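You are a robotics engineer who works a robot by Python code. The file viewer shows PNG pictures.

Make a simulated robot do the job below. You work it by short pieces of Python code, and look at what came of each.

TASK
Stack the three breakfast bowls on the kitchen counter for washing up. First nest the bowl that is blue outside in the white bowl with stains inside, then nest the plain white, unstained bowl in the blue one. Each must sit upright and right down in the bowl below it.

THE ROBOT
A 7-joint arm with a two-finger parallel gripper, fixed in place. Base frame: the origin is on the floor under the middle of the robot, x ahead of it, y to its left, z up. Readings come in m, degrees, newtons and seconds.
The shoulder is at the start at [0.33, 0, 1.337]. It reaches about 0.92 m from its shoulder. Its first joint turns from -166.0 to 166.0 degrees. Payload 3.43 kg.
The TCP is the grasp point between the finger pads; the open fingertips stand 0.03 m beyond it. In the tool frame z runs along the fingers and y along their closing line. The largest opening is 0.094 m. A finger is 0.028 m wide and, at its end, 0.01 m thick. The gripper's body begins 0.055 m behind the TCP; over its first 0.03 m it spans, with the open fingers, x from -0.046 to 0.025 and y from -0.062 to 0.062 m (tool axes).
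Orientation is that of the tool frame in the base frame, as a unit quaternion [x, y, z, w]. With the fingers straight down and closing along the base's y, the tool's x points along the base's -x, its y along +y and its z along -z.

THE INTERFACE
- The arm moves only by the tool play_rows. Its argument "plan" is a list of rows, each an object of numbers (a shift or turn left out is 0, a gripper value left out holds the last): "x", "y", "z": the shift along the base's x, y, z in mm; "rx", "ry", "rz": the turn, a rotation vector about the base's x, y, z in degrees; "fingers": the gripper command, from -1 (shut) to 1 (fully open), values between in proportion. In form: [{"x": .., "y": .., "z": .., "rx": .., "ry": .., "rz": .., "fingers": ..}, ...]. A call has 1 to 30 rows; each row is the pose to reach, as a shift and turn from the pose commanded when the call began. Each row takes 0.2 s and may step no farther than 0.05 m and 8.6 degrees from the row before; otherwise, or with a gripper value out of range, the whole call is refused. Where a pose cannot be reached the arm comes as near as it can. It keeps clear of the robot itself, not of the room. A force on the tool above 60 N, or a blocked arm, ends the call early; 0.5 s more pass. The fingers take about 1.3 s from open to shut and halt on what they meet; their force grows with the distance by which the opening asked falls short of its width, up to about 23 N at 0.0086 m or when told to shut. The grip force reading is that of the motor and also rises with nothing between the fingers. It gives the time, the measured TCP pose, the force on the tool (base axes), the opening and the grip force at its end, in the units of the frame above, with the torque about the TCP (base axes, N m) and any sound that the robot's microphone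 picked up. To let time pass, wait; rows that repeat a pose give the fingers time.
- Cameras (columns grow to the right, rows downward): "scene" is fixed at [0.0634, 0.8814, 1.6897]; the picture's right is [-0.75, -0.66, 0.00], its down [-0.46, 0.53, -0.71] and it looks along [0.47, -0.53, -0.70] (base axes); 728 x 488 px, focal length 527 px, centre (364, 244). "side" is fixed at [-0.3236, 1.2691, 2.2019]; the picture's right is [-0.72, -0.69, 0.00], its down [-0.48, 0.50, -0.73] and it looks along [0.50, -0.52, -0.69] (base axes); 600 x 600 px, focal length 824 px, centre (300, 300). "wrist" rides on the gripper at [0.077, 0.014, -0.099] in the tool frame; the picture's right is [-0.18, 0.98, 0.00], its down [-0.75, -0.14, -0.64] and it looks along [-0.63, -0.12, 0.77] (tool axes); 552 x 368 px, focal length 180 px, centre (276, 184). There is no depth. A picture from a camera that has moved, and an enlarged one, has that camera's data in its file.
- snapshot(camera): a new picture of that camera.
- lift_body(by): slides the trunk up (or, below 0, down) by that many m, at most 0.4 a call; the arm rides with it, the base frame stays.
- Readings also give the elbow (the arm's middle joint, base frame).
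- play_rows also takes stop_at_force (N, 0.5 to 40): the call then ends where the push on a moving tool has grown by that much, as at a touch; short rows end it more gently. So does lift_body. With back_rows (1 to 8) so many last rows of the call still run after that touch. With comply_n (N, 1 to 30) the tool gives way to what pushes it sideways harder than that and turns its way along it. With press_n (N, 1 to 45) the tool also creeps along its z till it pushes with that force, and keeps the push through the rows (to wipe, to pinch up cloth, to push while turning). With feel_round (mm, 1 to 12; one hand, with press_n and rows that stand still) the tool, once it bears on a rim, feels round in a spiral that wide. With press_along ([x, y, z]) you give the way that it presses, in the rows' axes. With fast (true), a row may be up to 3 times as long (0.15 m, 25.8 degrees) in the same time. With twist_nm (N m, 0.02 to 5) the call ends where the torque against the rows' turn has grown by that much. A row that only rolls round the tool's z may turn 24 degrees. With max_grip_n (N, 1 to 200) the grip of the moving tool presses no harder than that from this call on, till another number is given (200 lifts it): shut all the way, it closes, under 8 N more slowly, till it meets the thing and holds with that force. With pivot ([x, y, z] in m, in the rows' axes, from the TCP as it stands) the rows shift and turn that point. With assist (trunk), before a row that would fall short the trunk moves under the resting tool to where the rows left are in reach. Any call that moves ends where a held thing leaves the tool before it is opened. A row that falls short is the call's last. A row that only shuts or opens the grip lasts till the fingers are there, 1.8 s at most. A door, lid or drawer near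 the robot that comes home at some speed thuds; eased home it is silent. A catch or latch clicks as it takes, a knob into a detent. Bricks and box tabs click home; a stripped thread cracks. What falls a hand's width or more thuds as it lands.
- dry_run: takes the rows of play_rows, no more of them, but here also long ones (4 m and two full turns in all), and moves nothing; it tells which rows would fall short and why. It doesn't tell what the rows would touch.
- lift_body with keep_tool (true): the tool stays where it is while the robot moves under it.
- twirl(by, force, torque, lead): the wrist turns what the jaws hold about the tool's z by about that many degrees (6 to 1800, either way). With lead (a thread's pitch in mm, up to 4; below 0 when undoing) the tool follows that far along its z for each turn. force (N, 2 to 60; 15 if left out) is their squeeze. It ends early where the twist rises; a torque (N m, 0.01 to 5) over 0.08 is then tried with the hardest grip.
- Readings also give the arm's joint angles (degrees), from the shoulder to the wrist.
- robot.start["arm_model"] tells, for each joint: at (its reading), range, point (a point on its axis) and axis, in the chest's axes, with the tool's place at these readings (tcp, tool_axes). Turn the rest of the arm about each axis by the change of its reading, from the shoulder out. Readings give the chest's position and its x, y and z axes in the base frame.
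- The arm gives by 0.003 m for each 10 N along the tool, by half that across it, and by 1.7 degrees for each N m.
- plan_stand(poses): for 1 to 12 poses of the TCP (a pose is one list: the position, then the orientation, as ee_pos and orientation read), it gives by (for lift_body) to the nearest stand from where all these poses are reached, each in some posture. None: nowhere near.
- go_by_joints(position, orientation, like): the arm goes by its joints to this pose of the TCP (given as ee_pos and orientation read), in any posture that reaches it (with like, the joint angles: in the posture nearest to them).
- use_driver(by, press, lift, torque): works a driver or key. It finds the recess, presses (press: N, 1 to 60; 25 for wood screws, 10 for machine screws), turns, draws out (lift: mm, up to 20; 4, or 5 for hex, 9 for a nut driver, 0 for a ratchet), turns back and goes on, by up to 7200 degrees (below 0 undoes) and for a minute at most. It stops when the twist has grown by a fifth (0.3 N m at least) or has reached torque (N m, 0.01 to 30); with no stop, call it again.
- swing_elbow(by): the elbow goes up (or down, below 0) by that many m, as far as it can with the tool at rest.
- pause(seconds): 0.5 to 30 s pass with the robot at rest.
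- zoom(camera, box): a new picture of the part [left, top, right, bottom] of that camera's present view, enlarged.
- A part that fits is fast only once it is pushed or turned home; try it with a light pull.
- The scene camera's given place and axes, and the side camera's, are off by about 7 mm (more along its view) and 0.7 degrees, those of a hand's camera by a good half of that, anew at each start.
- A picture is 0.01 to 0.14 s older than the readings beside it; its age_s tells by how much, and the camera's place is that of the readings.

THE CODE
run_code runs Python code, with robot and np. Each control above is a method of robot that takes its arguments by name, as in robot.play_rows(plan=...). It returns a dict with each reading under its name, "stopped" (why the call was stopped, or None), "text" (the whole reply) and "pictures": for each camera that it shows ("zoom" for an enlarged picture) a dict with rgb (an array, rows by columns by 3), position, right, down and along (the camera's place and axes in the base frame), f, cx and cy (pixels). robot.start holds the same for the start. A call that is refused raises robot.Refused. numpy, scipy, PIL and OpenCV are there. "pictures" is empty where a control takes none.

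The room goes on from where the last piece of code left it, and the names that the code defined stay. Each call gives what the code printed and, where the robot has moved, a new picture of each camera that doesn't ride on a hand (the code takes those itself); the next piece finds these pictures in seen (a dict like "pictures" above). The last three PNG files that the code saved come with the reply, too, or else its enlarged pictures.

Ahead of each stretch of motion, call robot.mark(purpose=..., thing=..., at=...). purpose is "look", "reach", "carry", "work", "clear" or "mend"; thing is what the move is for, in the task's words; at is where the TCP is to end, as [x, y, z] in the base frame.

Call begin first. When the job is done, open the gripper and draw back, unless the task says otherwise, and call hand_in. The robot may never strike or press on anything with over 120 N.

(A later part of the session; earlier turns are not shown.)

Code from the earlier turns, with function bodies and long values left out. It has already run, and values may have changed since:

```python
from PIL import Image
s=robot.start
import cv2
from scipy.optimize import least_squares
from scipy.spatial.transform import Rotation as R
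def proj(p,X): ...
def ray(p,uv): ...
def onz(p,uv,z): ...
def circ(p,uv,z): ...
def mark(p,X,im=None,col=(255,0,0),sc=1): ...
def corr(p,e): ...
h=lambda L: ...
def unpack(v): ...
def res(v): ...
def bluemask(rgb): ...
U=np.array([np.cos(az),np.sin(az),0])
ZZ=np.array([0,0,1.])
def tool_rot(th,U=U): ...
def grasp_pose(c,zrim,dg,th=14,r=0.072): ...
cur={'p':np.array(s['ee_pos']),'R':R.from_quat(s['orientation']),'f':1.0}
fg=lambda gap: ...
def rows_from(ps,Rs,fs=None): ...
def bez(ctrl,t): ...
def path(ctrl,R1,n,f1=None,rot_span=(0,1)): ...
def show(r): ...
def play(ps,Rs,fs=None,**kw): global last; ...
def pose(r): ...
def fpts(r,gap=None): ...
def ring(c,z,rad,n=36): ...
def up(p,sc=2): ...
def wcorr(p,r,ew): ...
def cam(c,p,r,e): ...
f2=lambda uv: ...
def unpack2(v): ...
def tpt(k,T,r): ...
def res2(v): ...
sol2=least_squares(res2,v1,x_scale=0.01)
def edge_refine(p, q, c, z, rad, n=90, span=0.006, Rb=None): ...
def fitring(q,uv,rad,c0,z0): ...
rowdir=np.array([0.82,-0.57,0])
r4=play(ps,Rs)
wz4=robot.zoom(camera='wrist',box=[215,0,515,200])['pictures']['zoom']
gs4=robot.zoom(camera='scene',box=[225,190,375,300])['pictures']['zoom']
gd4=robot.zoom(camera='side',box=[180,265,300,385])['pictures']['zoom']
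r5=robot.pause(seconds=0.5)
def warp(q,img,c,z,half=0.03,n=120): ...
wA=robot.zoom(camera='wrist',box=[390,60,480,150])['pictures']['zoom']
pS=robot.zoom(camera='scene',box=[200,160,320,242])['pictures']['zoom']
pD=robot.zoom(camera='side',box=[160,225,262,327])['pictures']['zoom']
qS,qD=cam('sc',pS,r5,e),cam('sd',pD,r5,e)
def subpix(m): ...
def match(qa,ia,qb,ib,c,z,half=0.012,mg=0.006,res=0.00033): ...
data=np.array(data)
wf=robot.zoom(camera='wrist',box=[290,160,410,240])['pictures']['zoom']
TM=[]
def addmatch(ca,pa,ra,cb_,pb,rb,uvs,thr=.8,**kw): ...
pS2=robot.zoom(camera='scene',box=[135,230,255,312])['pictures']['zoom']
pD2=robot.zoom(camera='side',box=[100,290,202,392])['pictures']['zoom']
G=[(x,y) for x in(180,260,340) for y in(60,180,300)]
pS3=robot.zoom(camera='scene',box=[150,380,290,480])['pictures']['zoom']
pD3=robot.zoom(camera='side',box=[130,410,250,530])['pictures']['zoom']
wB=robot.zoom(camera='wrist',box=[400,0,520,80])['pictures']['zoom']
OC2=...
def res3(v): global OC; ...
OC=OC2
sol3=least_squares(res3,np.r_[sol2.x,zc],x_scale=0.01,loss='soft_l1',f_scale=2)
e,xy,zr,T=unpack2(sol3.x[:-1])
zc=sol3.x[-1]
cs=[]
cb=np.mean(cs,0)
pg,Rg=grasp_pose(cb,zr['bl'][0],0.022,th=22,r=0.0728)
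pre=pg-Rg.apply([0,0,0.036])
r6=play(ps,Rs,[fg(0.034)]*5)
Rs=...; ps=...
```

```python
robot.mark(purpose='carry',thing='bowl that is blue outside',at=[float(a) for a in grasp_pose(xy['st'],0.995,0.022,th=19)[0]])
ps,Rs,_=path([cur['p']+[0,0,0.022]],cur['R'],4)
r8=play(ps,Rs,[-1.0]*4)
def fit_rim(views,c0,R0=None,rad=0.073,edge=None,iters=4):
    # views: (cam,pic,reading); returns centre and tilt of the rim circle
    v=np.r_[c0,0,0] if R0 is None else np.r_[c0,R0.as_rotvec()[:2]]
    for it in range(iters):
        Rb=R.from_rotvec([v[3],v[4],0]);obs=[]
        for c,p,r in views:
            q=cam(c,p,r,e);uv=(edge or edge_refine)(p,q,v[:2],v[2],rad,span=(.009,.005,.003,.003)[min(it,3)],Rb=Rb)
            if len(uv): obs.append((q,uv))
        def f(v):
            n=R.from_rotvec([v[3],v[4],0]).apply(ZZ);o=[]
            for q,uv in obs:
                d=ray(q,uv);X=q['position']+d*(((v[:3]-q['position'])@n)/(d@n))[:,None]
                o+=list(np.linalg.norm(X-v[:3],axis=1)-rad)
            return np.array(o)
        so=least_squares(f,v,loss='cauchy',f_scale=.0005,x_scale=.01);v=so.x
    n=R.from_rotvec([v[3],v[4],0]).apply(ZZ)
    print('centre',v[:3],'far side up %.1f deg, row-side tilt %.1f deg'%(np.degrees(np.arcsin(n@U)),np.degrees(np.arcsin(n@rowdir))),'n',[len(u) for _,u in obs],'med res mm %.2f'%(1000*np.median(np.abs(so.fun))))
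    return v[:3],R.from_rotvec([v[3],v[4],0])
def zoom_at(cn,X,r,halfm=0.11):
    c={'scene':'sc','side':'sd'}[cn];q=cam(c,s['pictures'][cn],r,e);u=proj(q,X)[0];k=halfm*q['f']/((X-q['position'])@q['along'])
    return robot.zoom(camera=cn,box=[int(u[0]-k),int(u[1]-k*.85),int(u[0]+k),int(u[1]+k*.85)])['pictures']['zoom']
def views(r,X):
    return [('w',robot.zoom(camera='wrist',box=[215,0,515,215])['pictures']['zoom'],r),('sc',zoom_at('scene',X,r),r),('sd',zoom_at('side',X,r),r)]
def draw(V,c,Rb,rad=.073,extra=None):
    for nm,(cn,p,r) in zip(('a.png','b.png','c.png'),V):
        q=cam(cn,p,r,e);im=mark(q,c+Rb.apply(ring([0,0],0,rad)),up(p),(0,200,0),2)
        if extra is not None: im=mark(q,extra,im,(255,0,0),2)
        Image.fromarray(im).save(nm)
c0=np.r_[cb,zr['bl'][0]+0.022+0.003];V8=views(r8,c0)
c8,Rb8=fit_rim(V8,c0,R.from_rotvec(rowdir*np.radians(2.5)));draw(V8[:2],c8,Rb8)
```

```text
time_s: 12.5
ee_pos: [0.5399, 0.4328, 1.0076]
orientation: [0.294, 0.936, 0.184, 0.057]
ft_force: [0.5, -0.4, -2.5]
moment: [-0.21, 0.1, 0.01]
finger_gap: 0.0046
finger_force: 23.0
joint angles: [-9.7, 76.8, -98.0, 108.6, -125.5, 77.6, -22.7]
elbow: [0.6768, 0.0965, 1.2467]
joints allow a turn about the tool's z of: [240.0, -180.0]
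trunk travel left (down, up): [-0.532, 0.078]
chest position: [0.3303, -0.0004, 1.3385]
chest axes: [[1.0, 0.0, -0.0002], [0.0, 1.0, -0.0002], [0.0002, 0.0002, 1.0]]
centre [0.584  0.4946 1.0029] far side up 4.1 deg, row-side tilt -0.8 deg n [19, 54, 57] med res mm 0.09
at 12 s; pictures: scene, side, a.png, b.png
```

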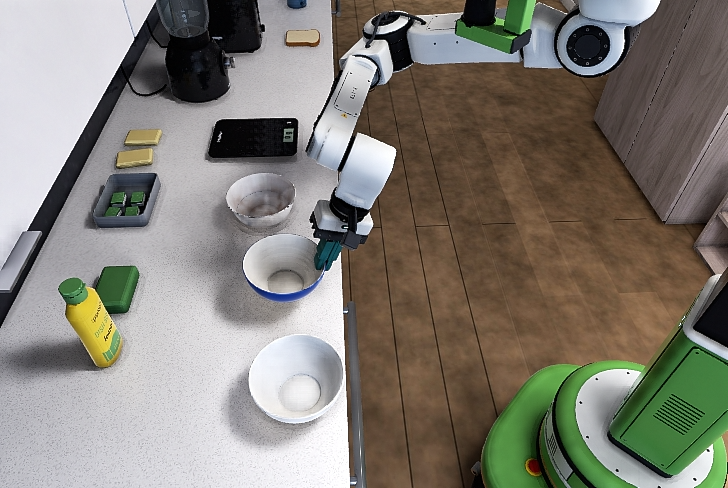

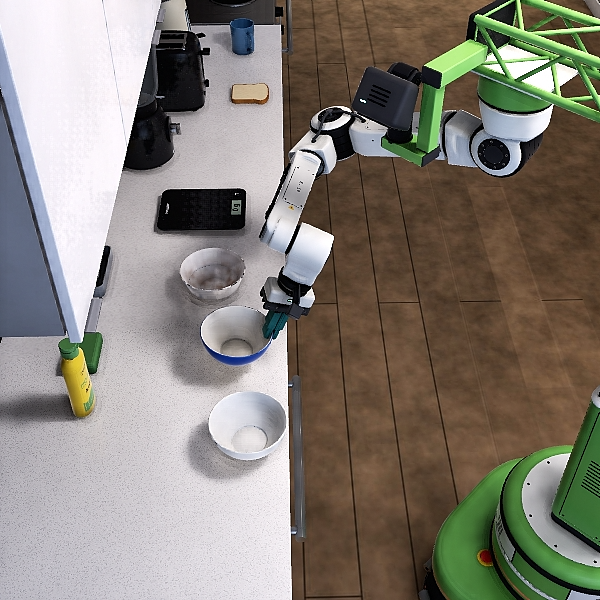

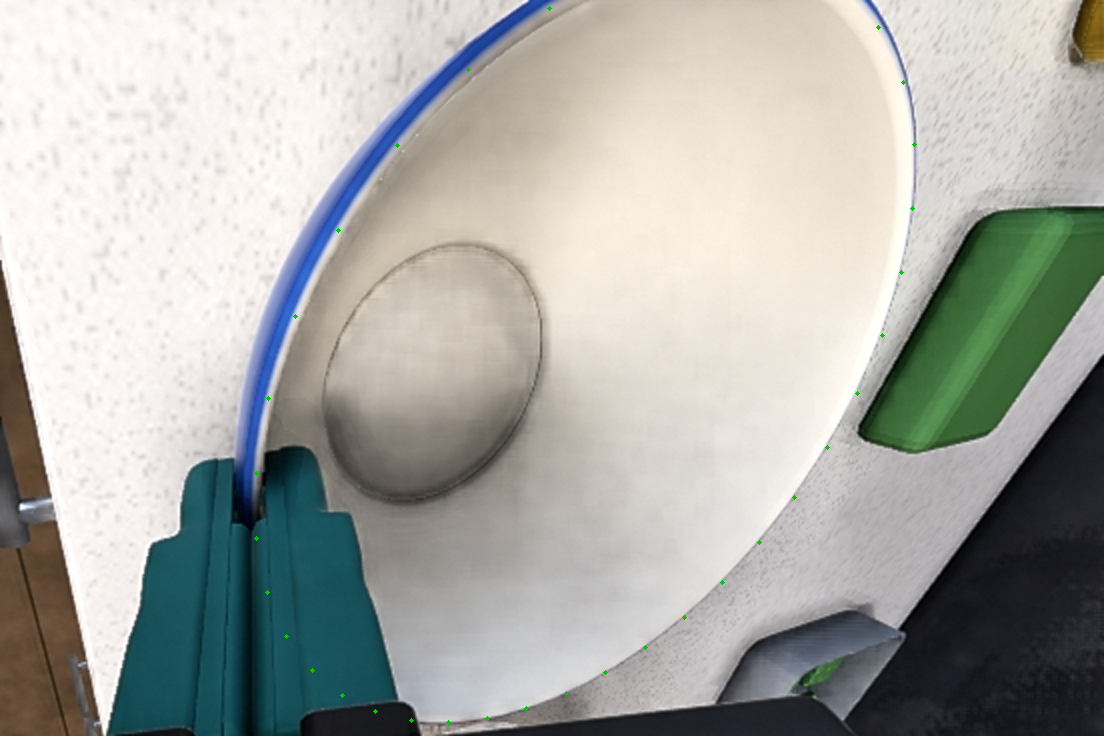

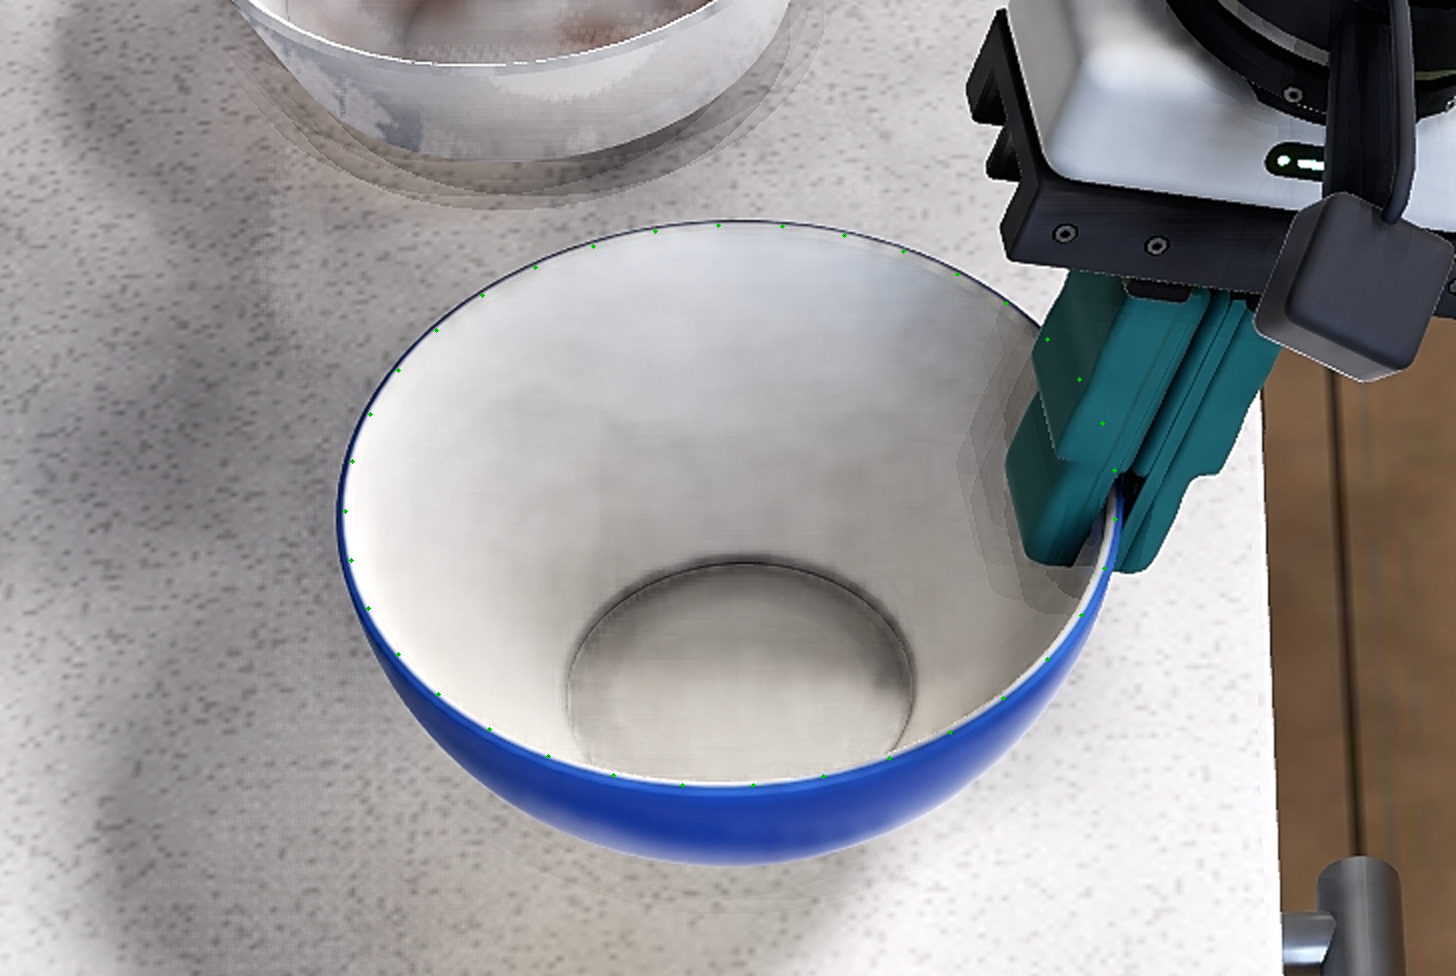

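```python
prof_d=np.array([0,4,8,12,16,20,24,28,32,36,40,44,48,52,56,60,64,67.5])/1000
prof_r=np.array([74.5,73.7,72.5,71.4,70,68.7,67.1,65.1,62.7,60.2,57.2,54,50.5,47,43.5,40,37,36])/1000
def bowl_pts(c,Rb):
    return c+Rb.apply(np.vstack([ring([0,0],-d,r_,48) for d,r_ in zip(prof_d,prof_r)]))
def clear(c,Rb,lower_c,lower_z):
    X=bowl_pts(c,Rb);rr=np.linalg.norm(X[:,:2]-lower_c,axis=1)
    return np.min(np.hypot(rr-0.073,X[:,2]-lower_z))
# bowl pose in the commanded tool frame
cT=cur['R'].inv().apply(c8-cur['p']);RT=cur['R'].inv()*Rb8
def tool_for(c,Rb_want):
    n_now=(cur['R']*RT).apply(ZZ);n_w=Rb_want.apply(ZZ)
    ax=np.cross(n_now,n_w);dR=R.from_rotvec(ax/np.linalg.norm(ax)*np.arcsin(np.linalg.norm(ax)))
    Rn=dR*cur['R'];return c-Rn.apply(cT),Rn
pt,Rn=tool_for(np.r_[xy['st'],1.02],R.from_rotvec(rowdir*np.radians(0.5)))
ps,Rs,_=path([cur['p']+[0,0,0.115],pt+[0,0,0.105],pt],Rn,14,rot_span=(0,.7))
for p_,R_ in zip(ps,Rs): print(p_,round(clear(p_+R_.apply(cT),R_*RT,xy['st'],zr['st'][0])*1000))
print(robot.dry_run(plan=rows_from(ps,Rs,[-1.0]*len(ps)))['text'])
```

```text
[0.5404 0.4325 1.0187] 95
[0.544  0.4305 1.0347] 96
[0.5527 0.4255 1.0532] 95
[0.5677 0.4171 1.0708] 89
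[0.588  0.4056 1.0852] 80
[0.6119 0.3921 1.0953] 64
[0.6377 0.3774 1.1007] 53
[0.664  0.3626 1.1013] 51
[0.6892 0.3484 1.0969] 46
[0.7116 0.3357 1.0874] 37
[0.7291 0.3258 1.0732] 29
[0.7398 0.3197 1.0563] 29
[0.7442 0.3172 1.0406] 23
[0.745  0.3168 1.0296] 16
every row is in reach
at 12 s; pictures: scene, side
```

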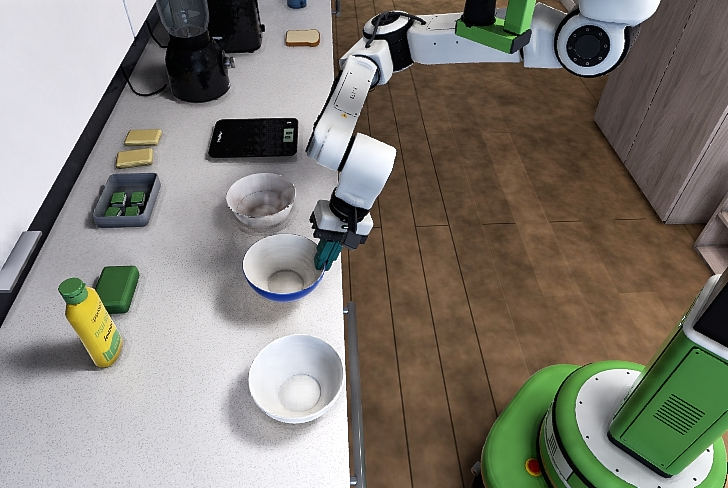

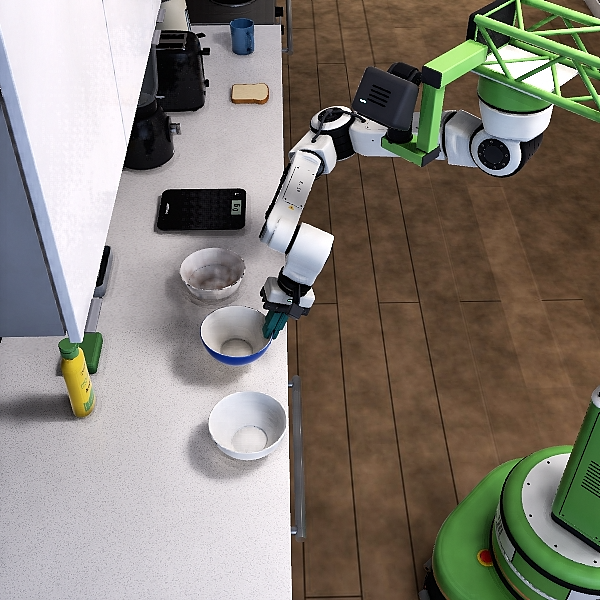

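```python
r9=play(ps,Rs,[-1.0]*len(ps))
c0=cur['p']+cur['R'].apply(cT);V9=views(r9,c0-[0,0,.015])
c9,Rb9=fit_rim(V9,c0,cur['R']*RT);print(c0);draw(V9,c9,Rb9,extra=ring(xy['st'],*zr['st'],n=72))
```

```text
time_s: 16.4
ee_pos: [0.744, 0.3176, 1.0297]
orientation: [0.297, 0.941, 0.157, 0.039]
ft_force: [-0.6, 0.4, -2.8]
moment: [-0.22, 0.13, 0.0]
finger_gap: 0.0047
finger_force: 23.2
joint angles: [16.3, 79.1, -95.2, 97.2, -109.4, 69.3, -61.4]
elbow: [0.6887, -0.0666, 1.2625]
joints allow a turn about the tool's z of: [280.0, -110.0]
trunk travel left (down, up): [-0.532, 0.078]
chest position: [0.3308, 0.0009, 1.3348]
chest axes: [[1.0, 0.0, -0.0003], [0.0, 1.0, -0.0001], [0.0003, 0.0001, 1.0]]
centre [0.7881 0.3778 1.0204] far side up 0.6 deg, row-side tilt 0.3 deg n [20, 48, 54] med res mm 0.09
[0.7889 0.3782 1.02  ]
at 16 s; pictures: scene, side, a.png, b.png, c.png
```

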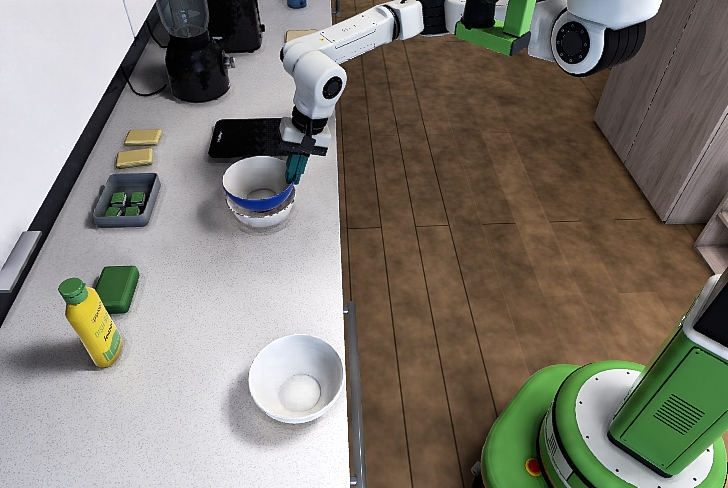

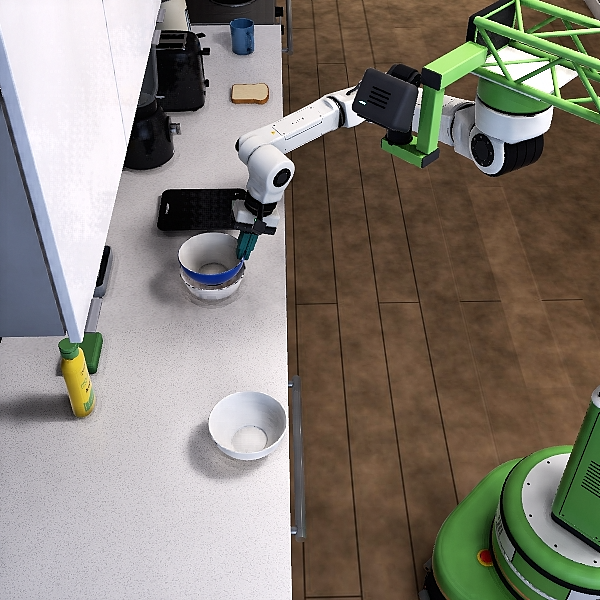

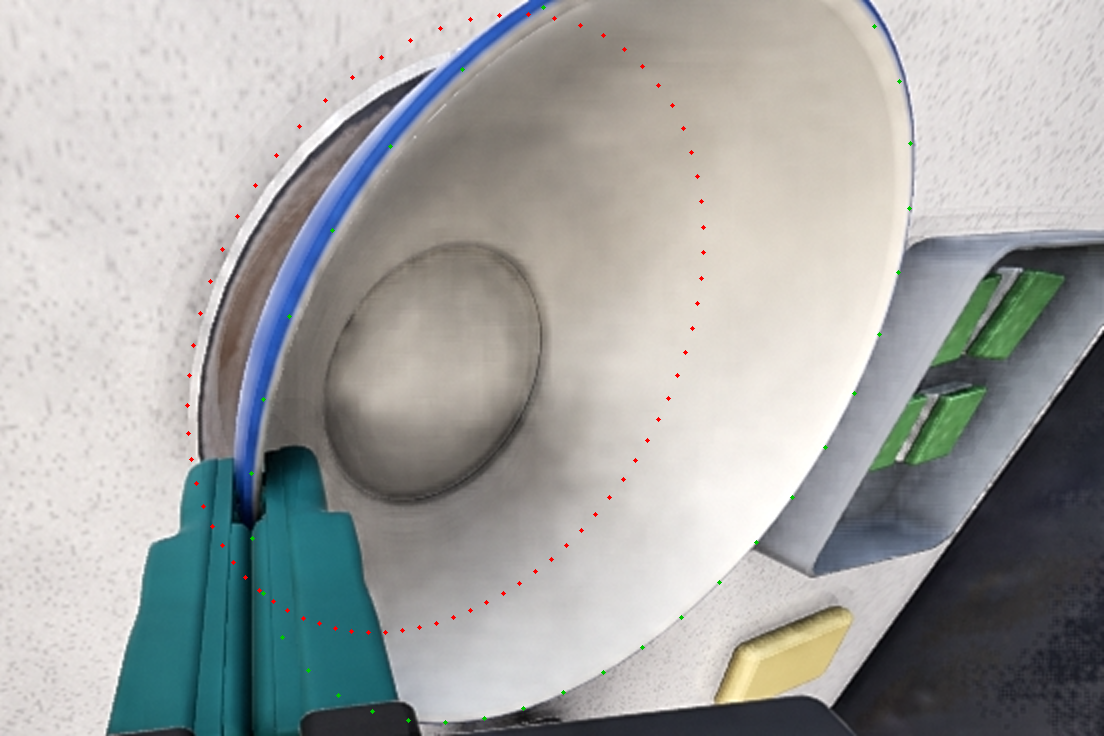

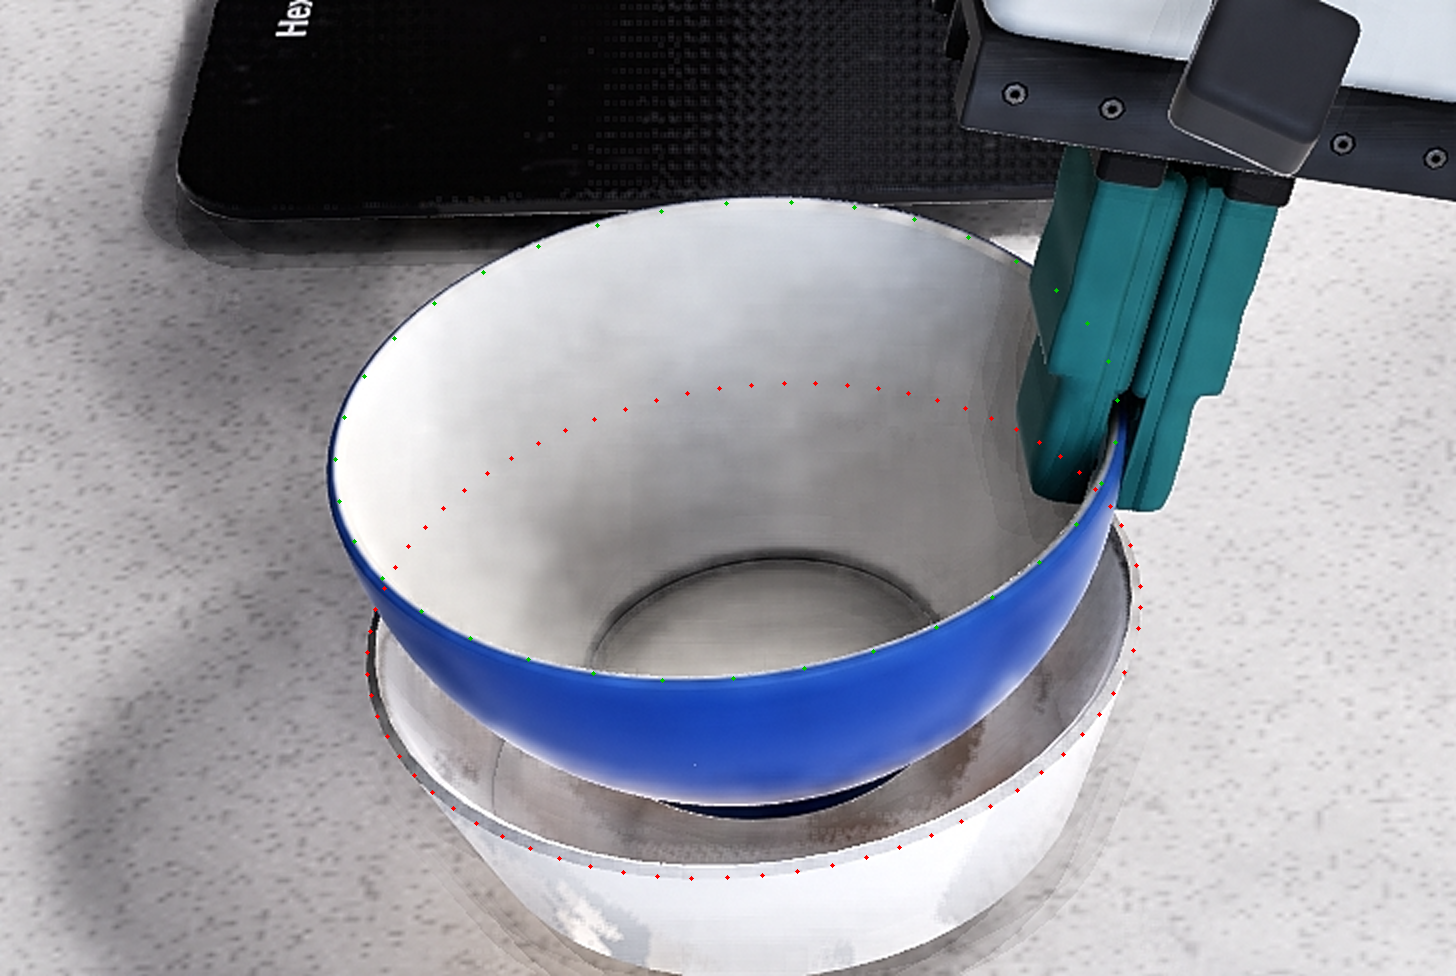

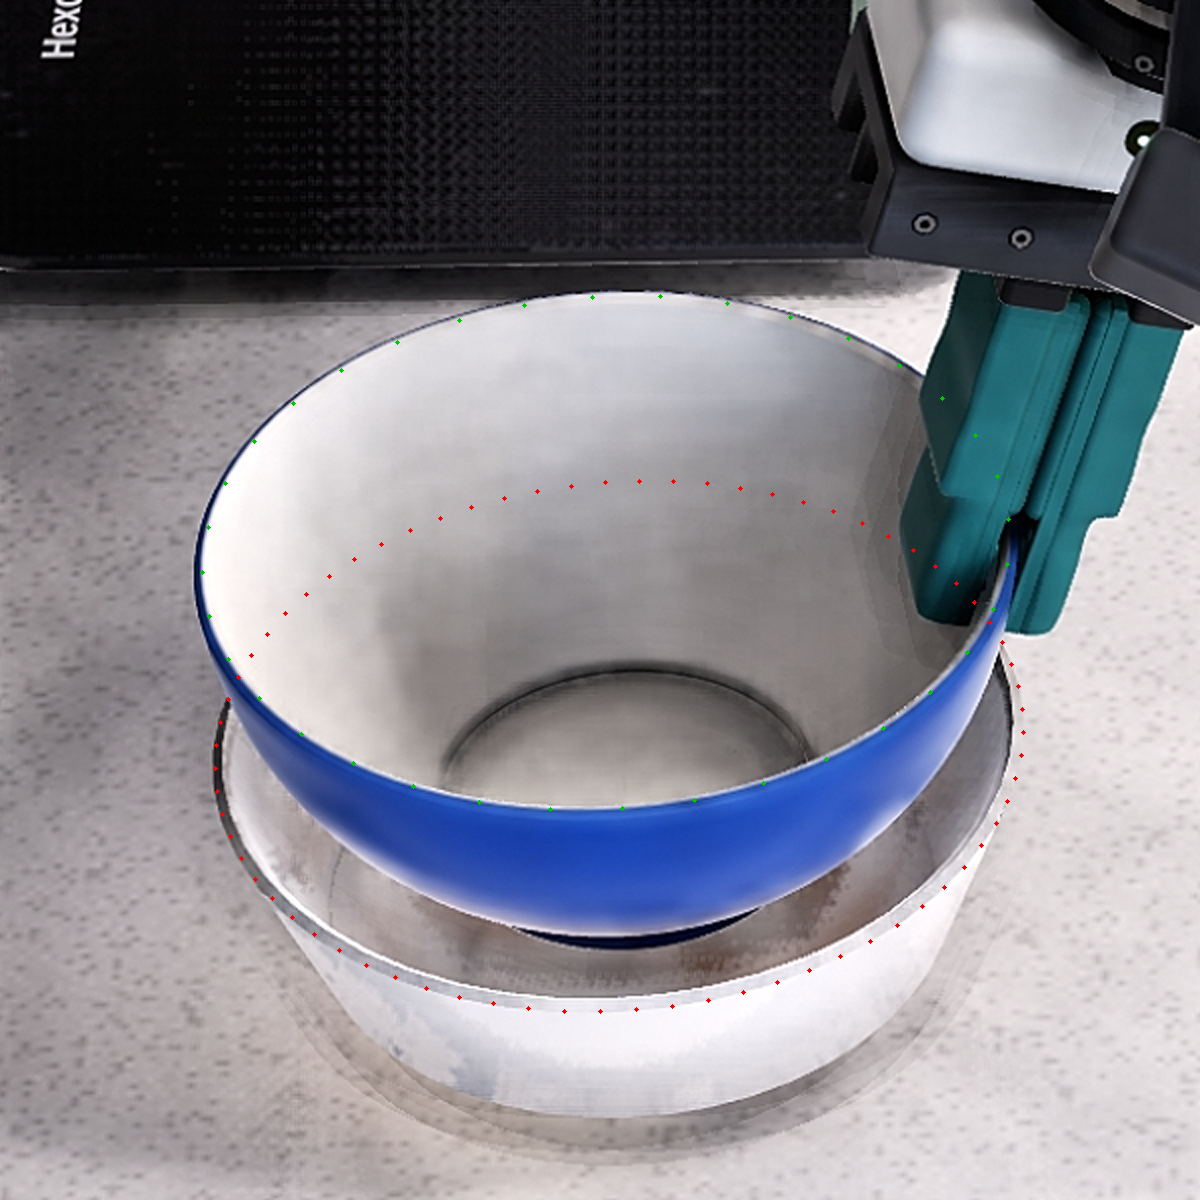

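```python
wz9=robot.zoom(camera='wrist',box=[225,0,365,150])['pictures']['zoom']
Image.fromarray(up(wz9,3)).save('a.png')
```

```text
at 16 s; pictures: a.png
```

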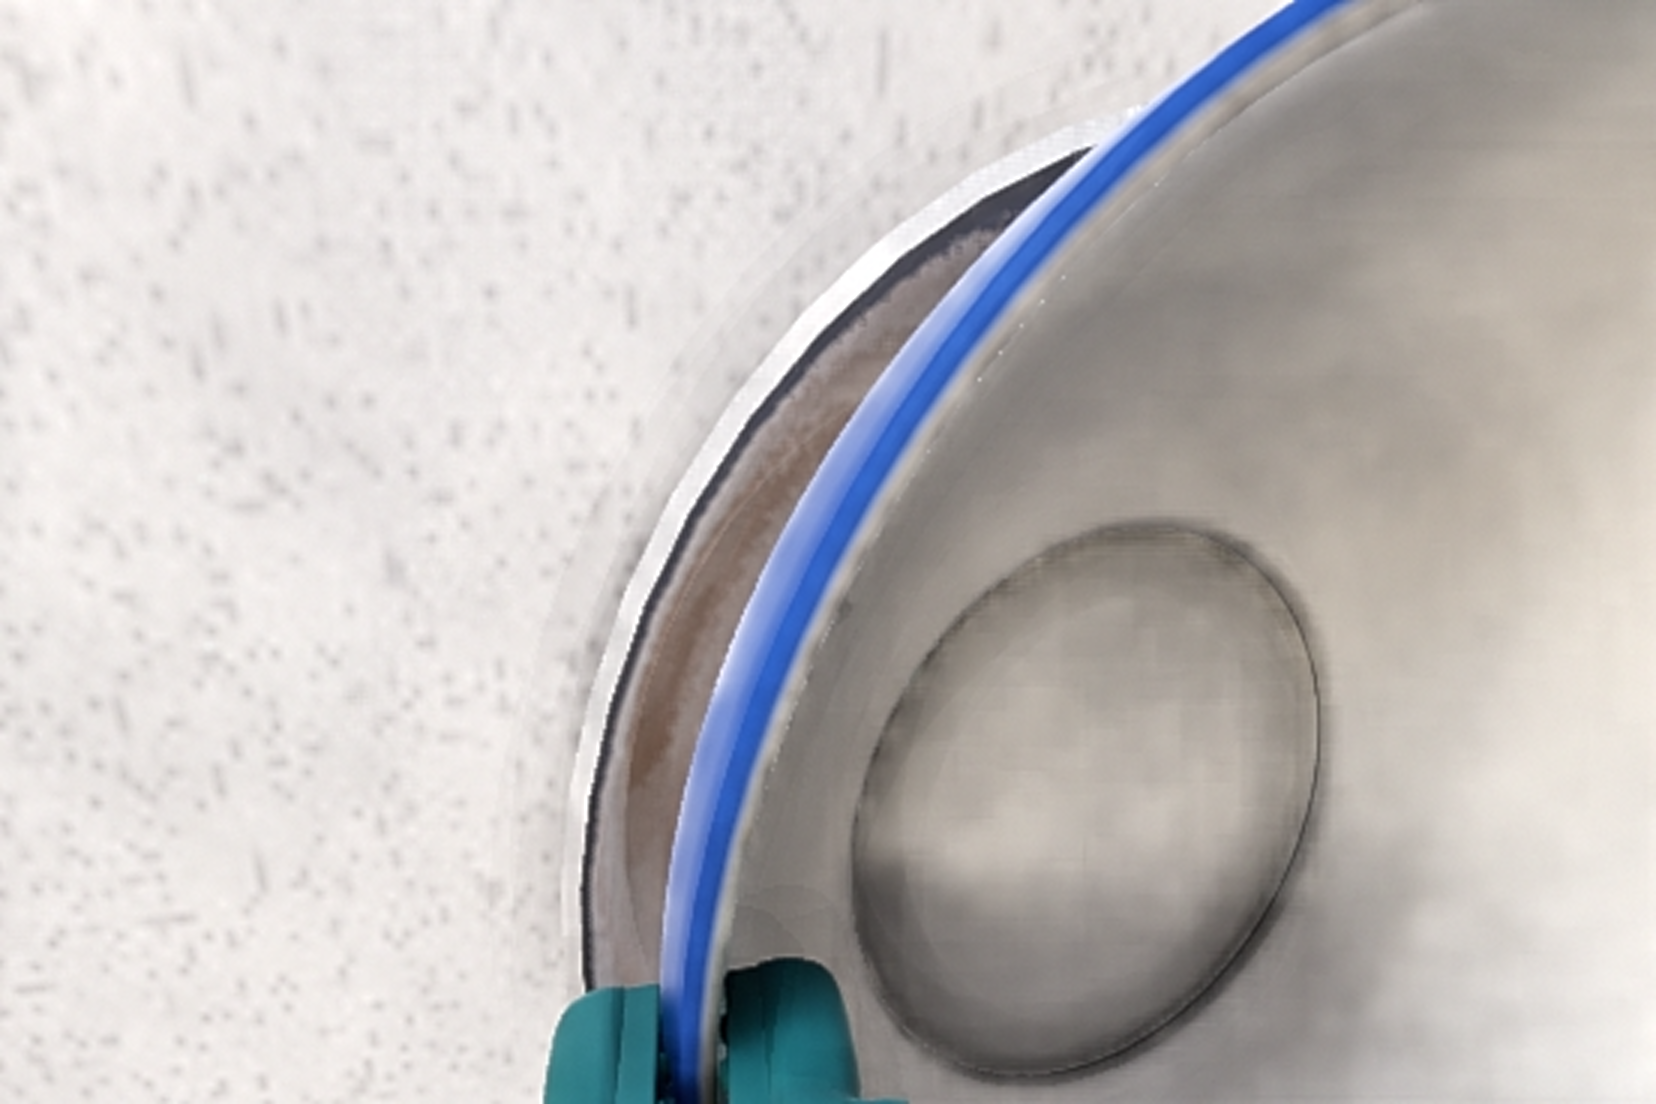

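```python
wo=np.array([(565,990),(562,890),(571,780),(592,680),(626,590),(668,500),(725,410),(788,332),(855,262),(930,200),(1005,155),(1080,122),(1135,105)])/3
wi=np.array([(584,985),(581,890),(590,790),(611,695),(645,603),(688,513),(742,428),(805,350),(872,282),(945,222),(1020,178),(1092,146)])/3
ob=[(cam(c,p,r,e),uv) for c,p,r,k,uv in OC if k=='st' and c!='w']+[(cam('w',wz9,r9,e),wo)]
def f(v): return np.concatenate([np.linalg.norm(onz(q,uv,v[2])[:,:2]-v[:2],axis=1)-v[3] for q,uv in ob])
so=least_squares(f,[.79,.378,.973,.0745],x_scale=.01);print(so.x,np.std(so.fun));print(so.fun[-13:]*1000)
st=so.x.copy()
print('inner r',np.linalg.norm(onz(ob[-1][0],wi,st[2])[:,:2]-st[:2],axis=1))
# blue rim as the wrist camera alone sees it
q=cam('w',V9[0][1],r9,e);uv=edge_refine(V9[0][1],q,c9[:2],c9[2],.073,span=.003,Rb=Rb9);print(len(uv),circ(q,uv,c9[2]))
t9,R9=pose(r9);print('rim in tool',R9.inv().apply(c9+Rb9.apply(U*0.073)-t9),'tip',t9+R9.apply([0,-.003,.03]),t9+R9.apply([0,-.012,.03]))
```

```text
[0.7924 0.3757 0.9698 0.0749] 0.00044466805600267993
[-0.4023 -0.6265 -0.3993 -0.1248 -0.2863 -0.1386 -0.1714 -0.2221 -0.0347
  0.1587  0.1512  0.1726  0.2147]
inner r [0.0721 0.072  0.0722 0.0723 0.0722 0.0724 0.0724 0.0724 0.0726 0.0729
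 0.0729 0.073 ]
20 [0.7887 0.3783 0.0734 0.0001]
rim in tool [-0.0017 -0.0017  0.01  ] tip [0.7474 0.3234 1.0003] [0.7424 0.3165 0.9974]
at 16 s; pictures: none, as the robot has not moved
```

```python
# bowl pose in the tool frame, from the present fit
c9m=np.r_[(c9[:2]+[0.7887,0.3783])/2,c9[2]]
cT=cur['R'].inv().apply(c9m-cur['p']);RT=cur['R'].inv()*Rb9
def place_pose(lc,lz,lR,pre_deg,gap):
    Rw=R.from_rotvec(rowdir*np.radians(pre_deg))
    assert Rw.apply(ZZ)@U>=0
    _,Rn=tool_for(np.zeros(3),Rw)
    near_T=cT+RT.apply(U*0.0695-ZZ*0.015)      # wall point in the pinch
    p=np.r_[lc,1.0]+U*0.0695-Rn.apply(near_T)
    rim=Rn.inv().apply(ring(lc,lz,lR,720)-p);m=(np.abs(rim[:,0])<.014)&(np.abs(rim[:,1])<.03)
    dz=(rim[m,2].min()-0.03-gap)/abs(Rn.apply([0,0,1])[2])
    return p-ZZ*dz,Rn
pp,Rn=place_pose(st[:2],st[2],st[3],3.0,0.0015)
cc_=pp+Rn.apply(cT);print(pp,cur['p'],cc_,'near rim',cc_+(Rn*RT).apply(U*.073),'clear',clear(cc_,Rn*RT,st[:2],st[2]))
robot.mark(purpose='carry',thing='bowl that is blue outside',at=[float(a) for a in pp])
ps,Rs,_=path([pp+[0,0,0.016],pp+[0,0,0.005]],Rn,5,rot_span=(0,.8))
ps+= [pp+[0,0,z] for z in(0.003,0.0015,0)];Rs+=[Rn]*3
r10=play(ps,Rs,[-1.0]*len(ps),stop_at_force=2.0)
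c0=cur['p']+cur['R'].apply(cT);V10=views(r10,c0-[0,0,.015])
c10,Rb10=fit_rim(V10,c0,cur['R']*RT);draw(V10,c10,Rb10,extra=ring(st[:2],st[2],st[3],n=72))
```

```text
[0.7483 0.3134 1.003 ] [0.745  0.3168 1.0296] [0.7919 0.3749 0.997 ] near rim [0.75   0.3152 0.9931] clear 0.005814436805139706
time_s: 18.5
ee_pos: [0.7483, 0.3141, 1.0065]
orientation: [0.295, 0.938, 0.175, 0.05]
ft_force: [-0.8, 0.2, -1.4]
moment: [-0.21, 0.14, -0.02]
finger_gap: 0.0047
finger_force: 23.2
joint angles: [17.7, 77.0, -97.2, 97.5, -113.3, 65.8, -61.4]
elbow: [0.683, -0.0727, 1.2486]
joints allow a turn about the tool's z of: [270.0, -120.0]
trunk travel left (down, up): [-0.53, 0.08]
chest position: [0.3308, 0.0008, 1.3348]
chest axes: [[1.0, 0.0, -0.0003], [0.0, 1.0, -0.0001], [0.0003, 0.0001, 1.0]]
stopped in row 8: the force on the tool changed by as much as was asked; the commanded pose now lies on the row's line, as far along as the tool got
centre [0.7916 0.3745 1.0005] far side up 2.9 deg, row-side tilt -0.3 deg n [19, 50, 58] med res mm 0.08
at 18 s; pictures: scene, side, a.png, b.png, c.png
```

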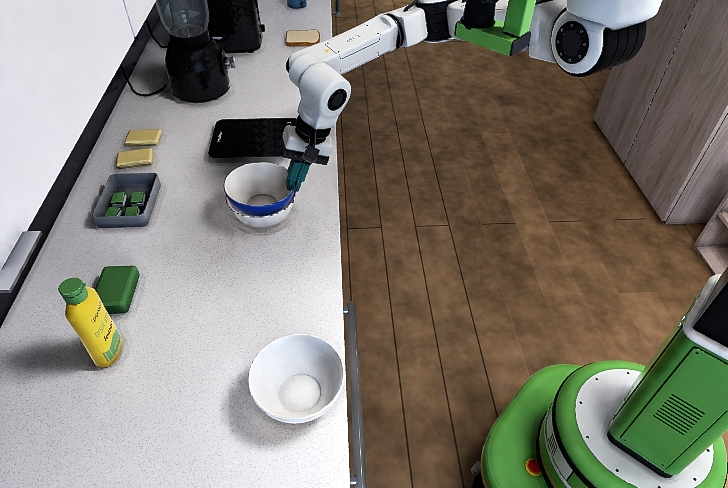

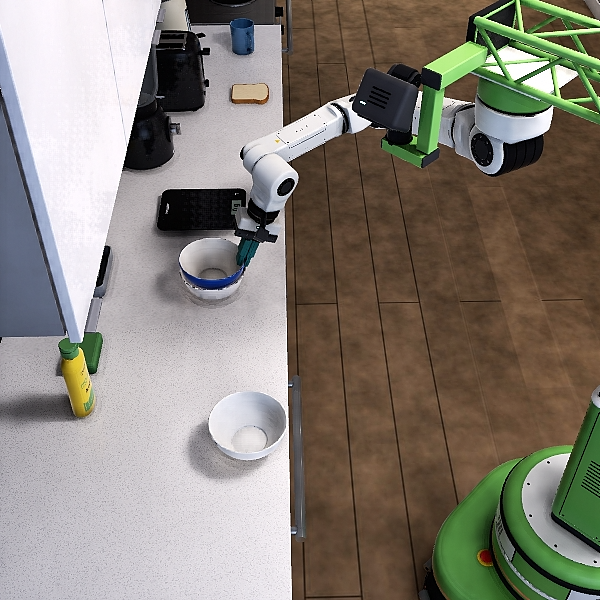

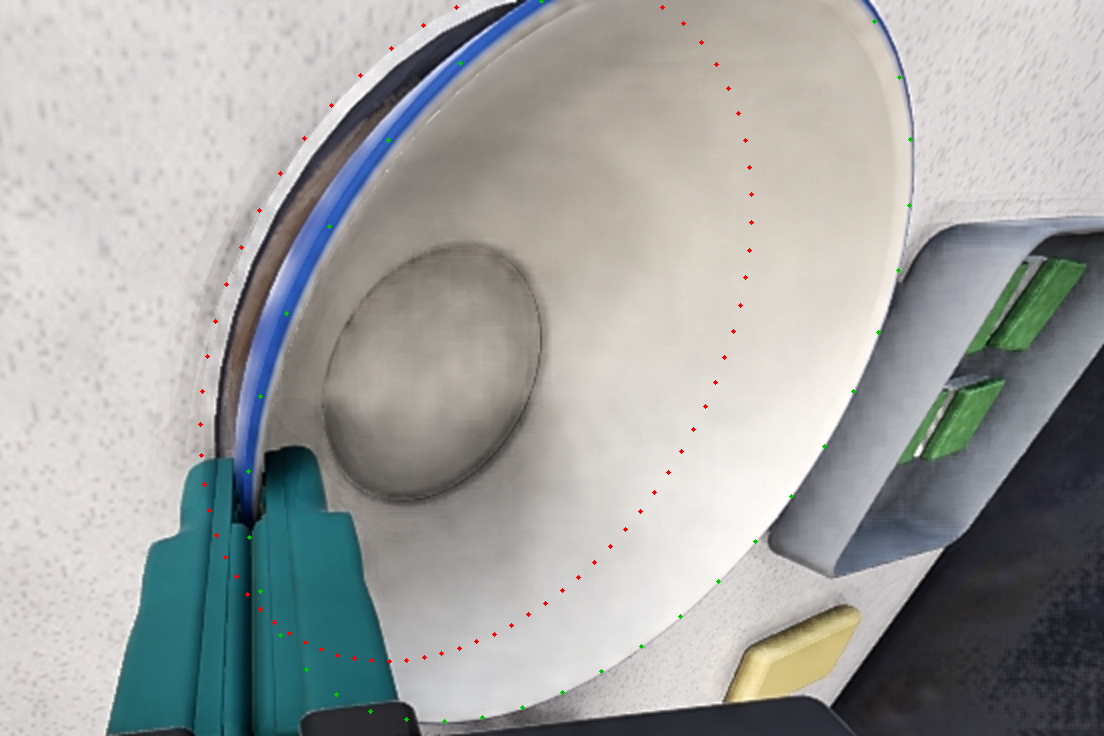

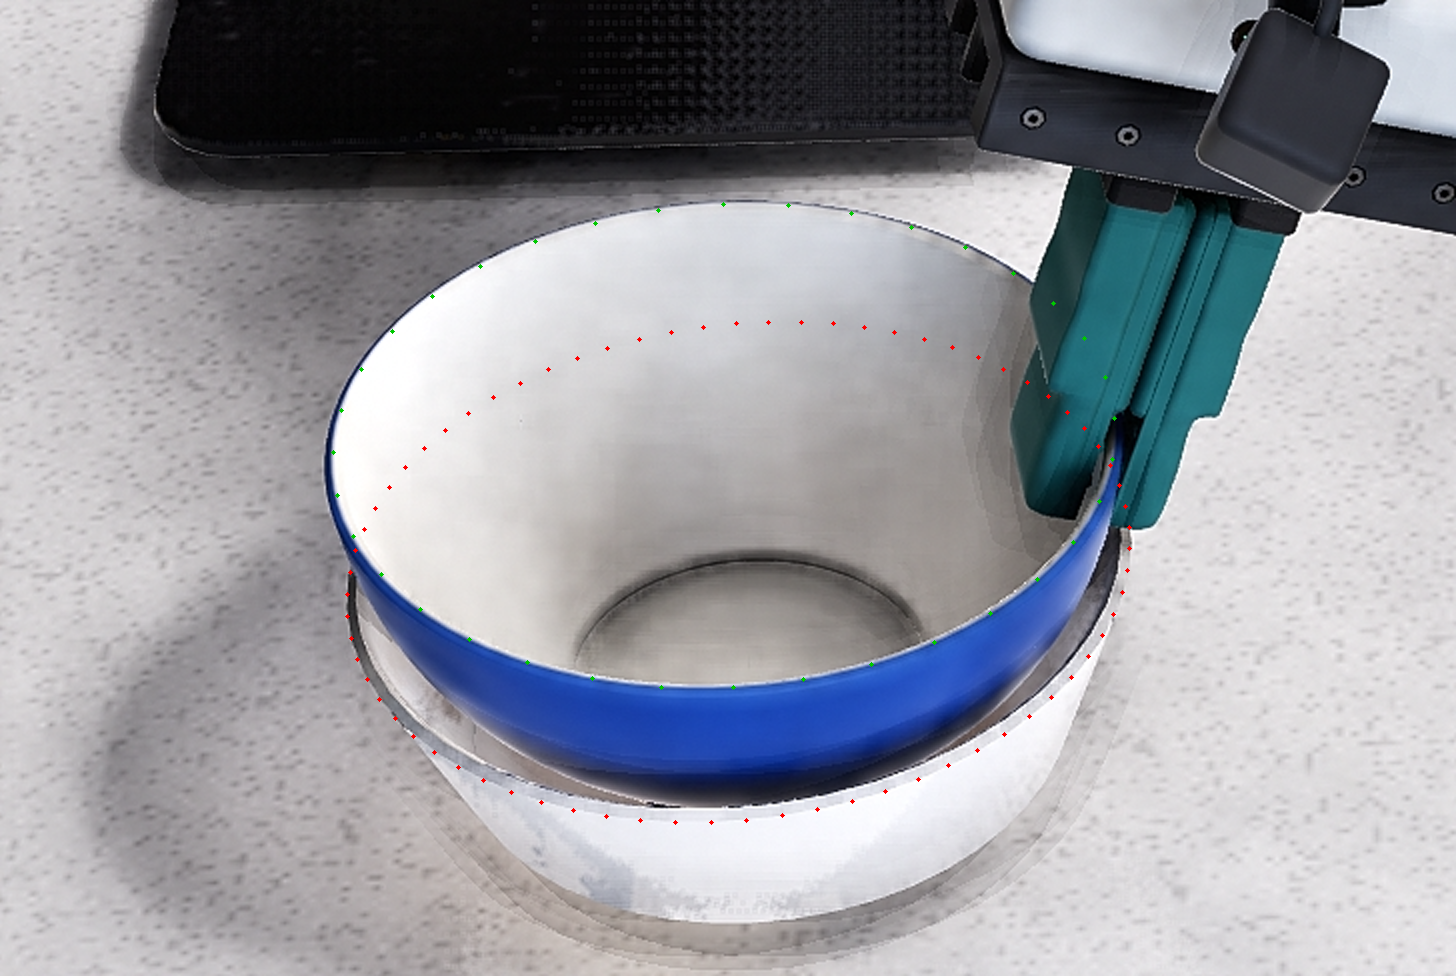

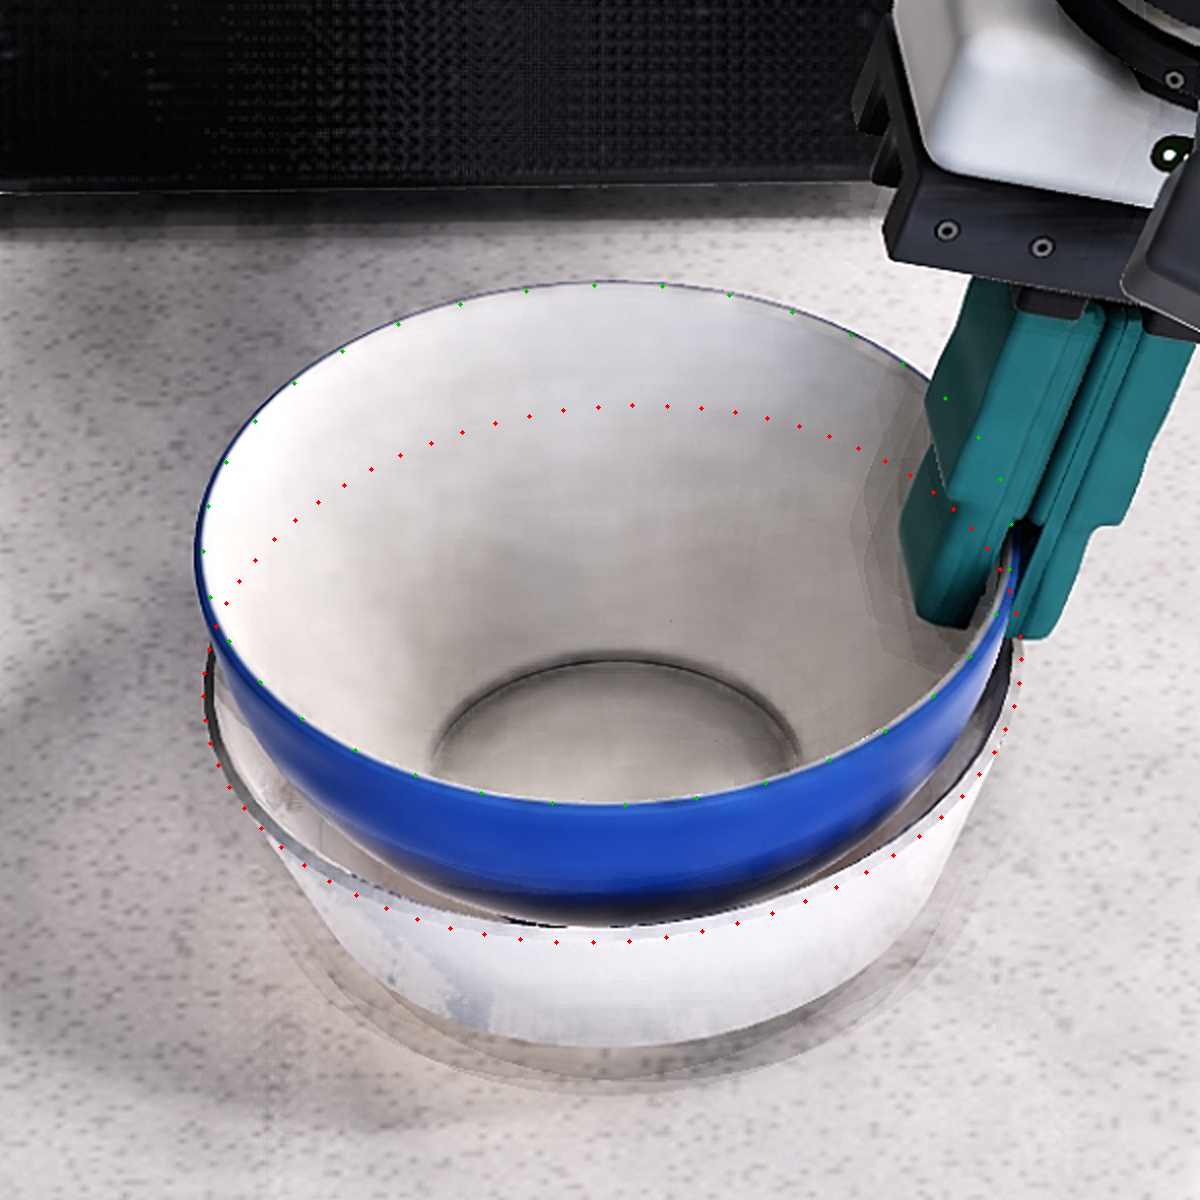

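```python
r11=robot.pause(seconds=0.6);print(r11['text'])
t,Rr=pose(r11)
tipX=t+Rr.apply([[x,y,.03] for x in(.0135,-.0135) for y in(-.003,-.012)])
a=zoom_at('scene',t+Rr.apply([0,0,.025]),r11,0.04);b=robot.zoom(camera='wrist',box=[235,70,325,160])['pictures']['zoom']
for nm,c,g in(('a.png','sc',a),('b.png','w',b)):
    q=cam(c,g,r11,e);im=mark(q,tipX,up(g),(0,255,0),2);im=mark(q,ring(st[:2],st[2],st[3],n=144),im,(255,0,0),2);Image.fromarray(im).save(nm)
```

```text
time_s: 19.1
ee_pos: [0.7482, 0.3141, 1.0065]
orientation: [0.295, 0.938, 0.175, 0.05]
ft_force: [0.1, -0.3, -0.5]
mean force: [0.65, -0.05, -1.5]
moment: [-0.17, 0.14, 0.02]
finger_gap: 0.0047
finger_force: 23.1
joint angles: [17.7, 77.0, -97.2, 97.5, -113.3, 65.8, -61.4]
elbow: [0.683, -0.0727, 1.2486]
trunk travel left (down, up): [-0.53, 0.08]
chest position: [0.3307, 0.0008, 1.3348]
chest axes: [[1.0, 0.0, -0.0003], [0.0, 1.0, -0.0001], [0.0003, 0.0001, 1.0]]
at 19 s; pictures: scene, side, a.png, b.png
```

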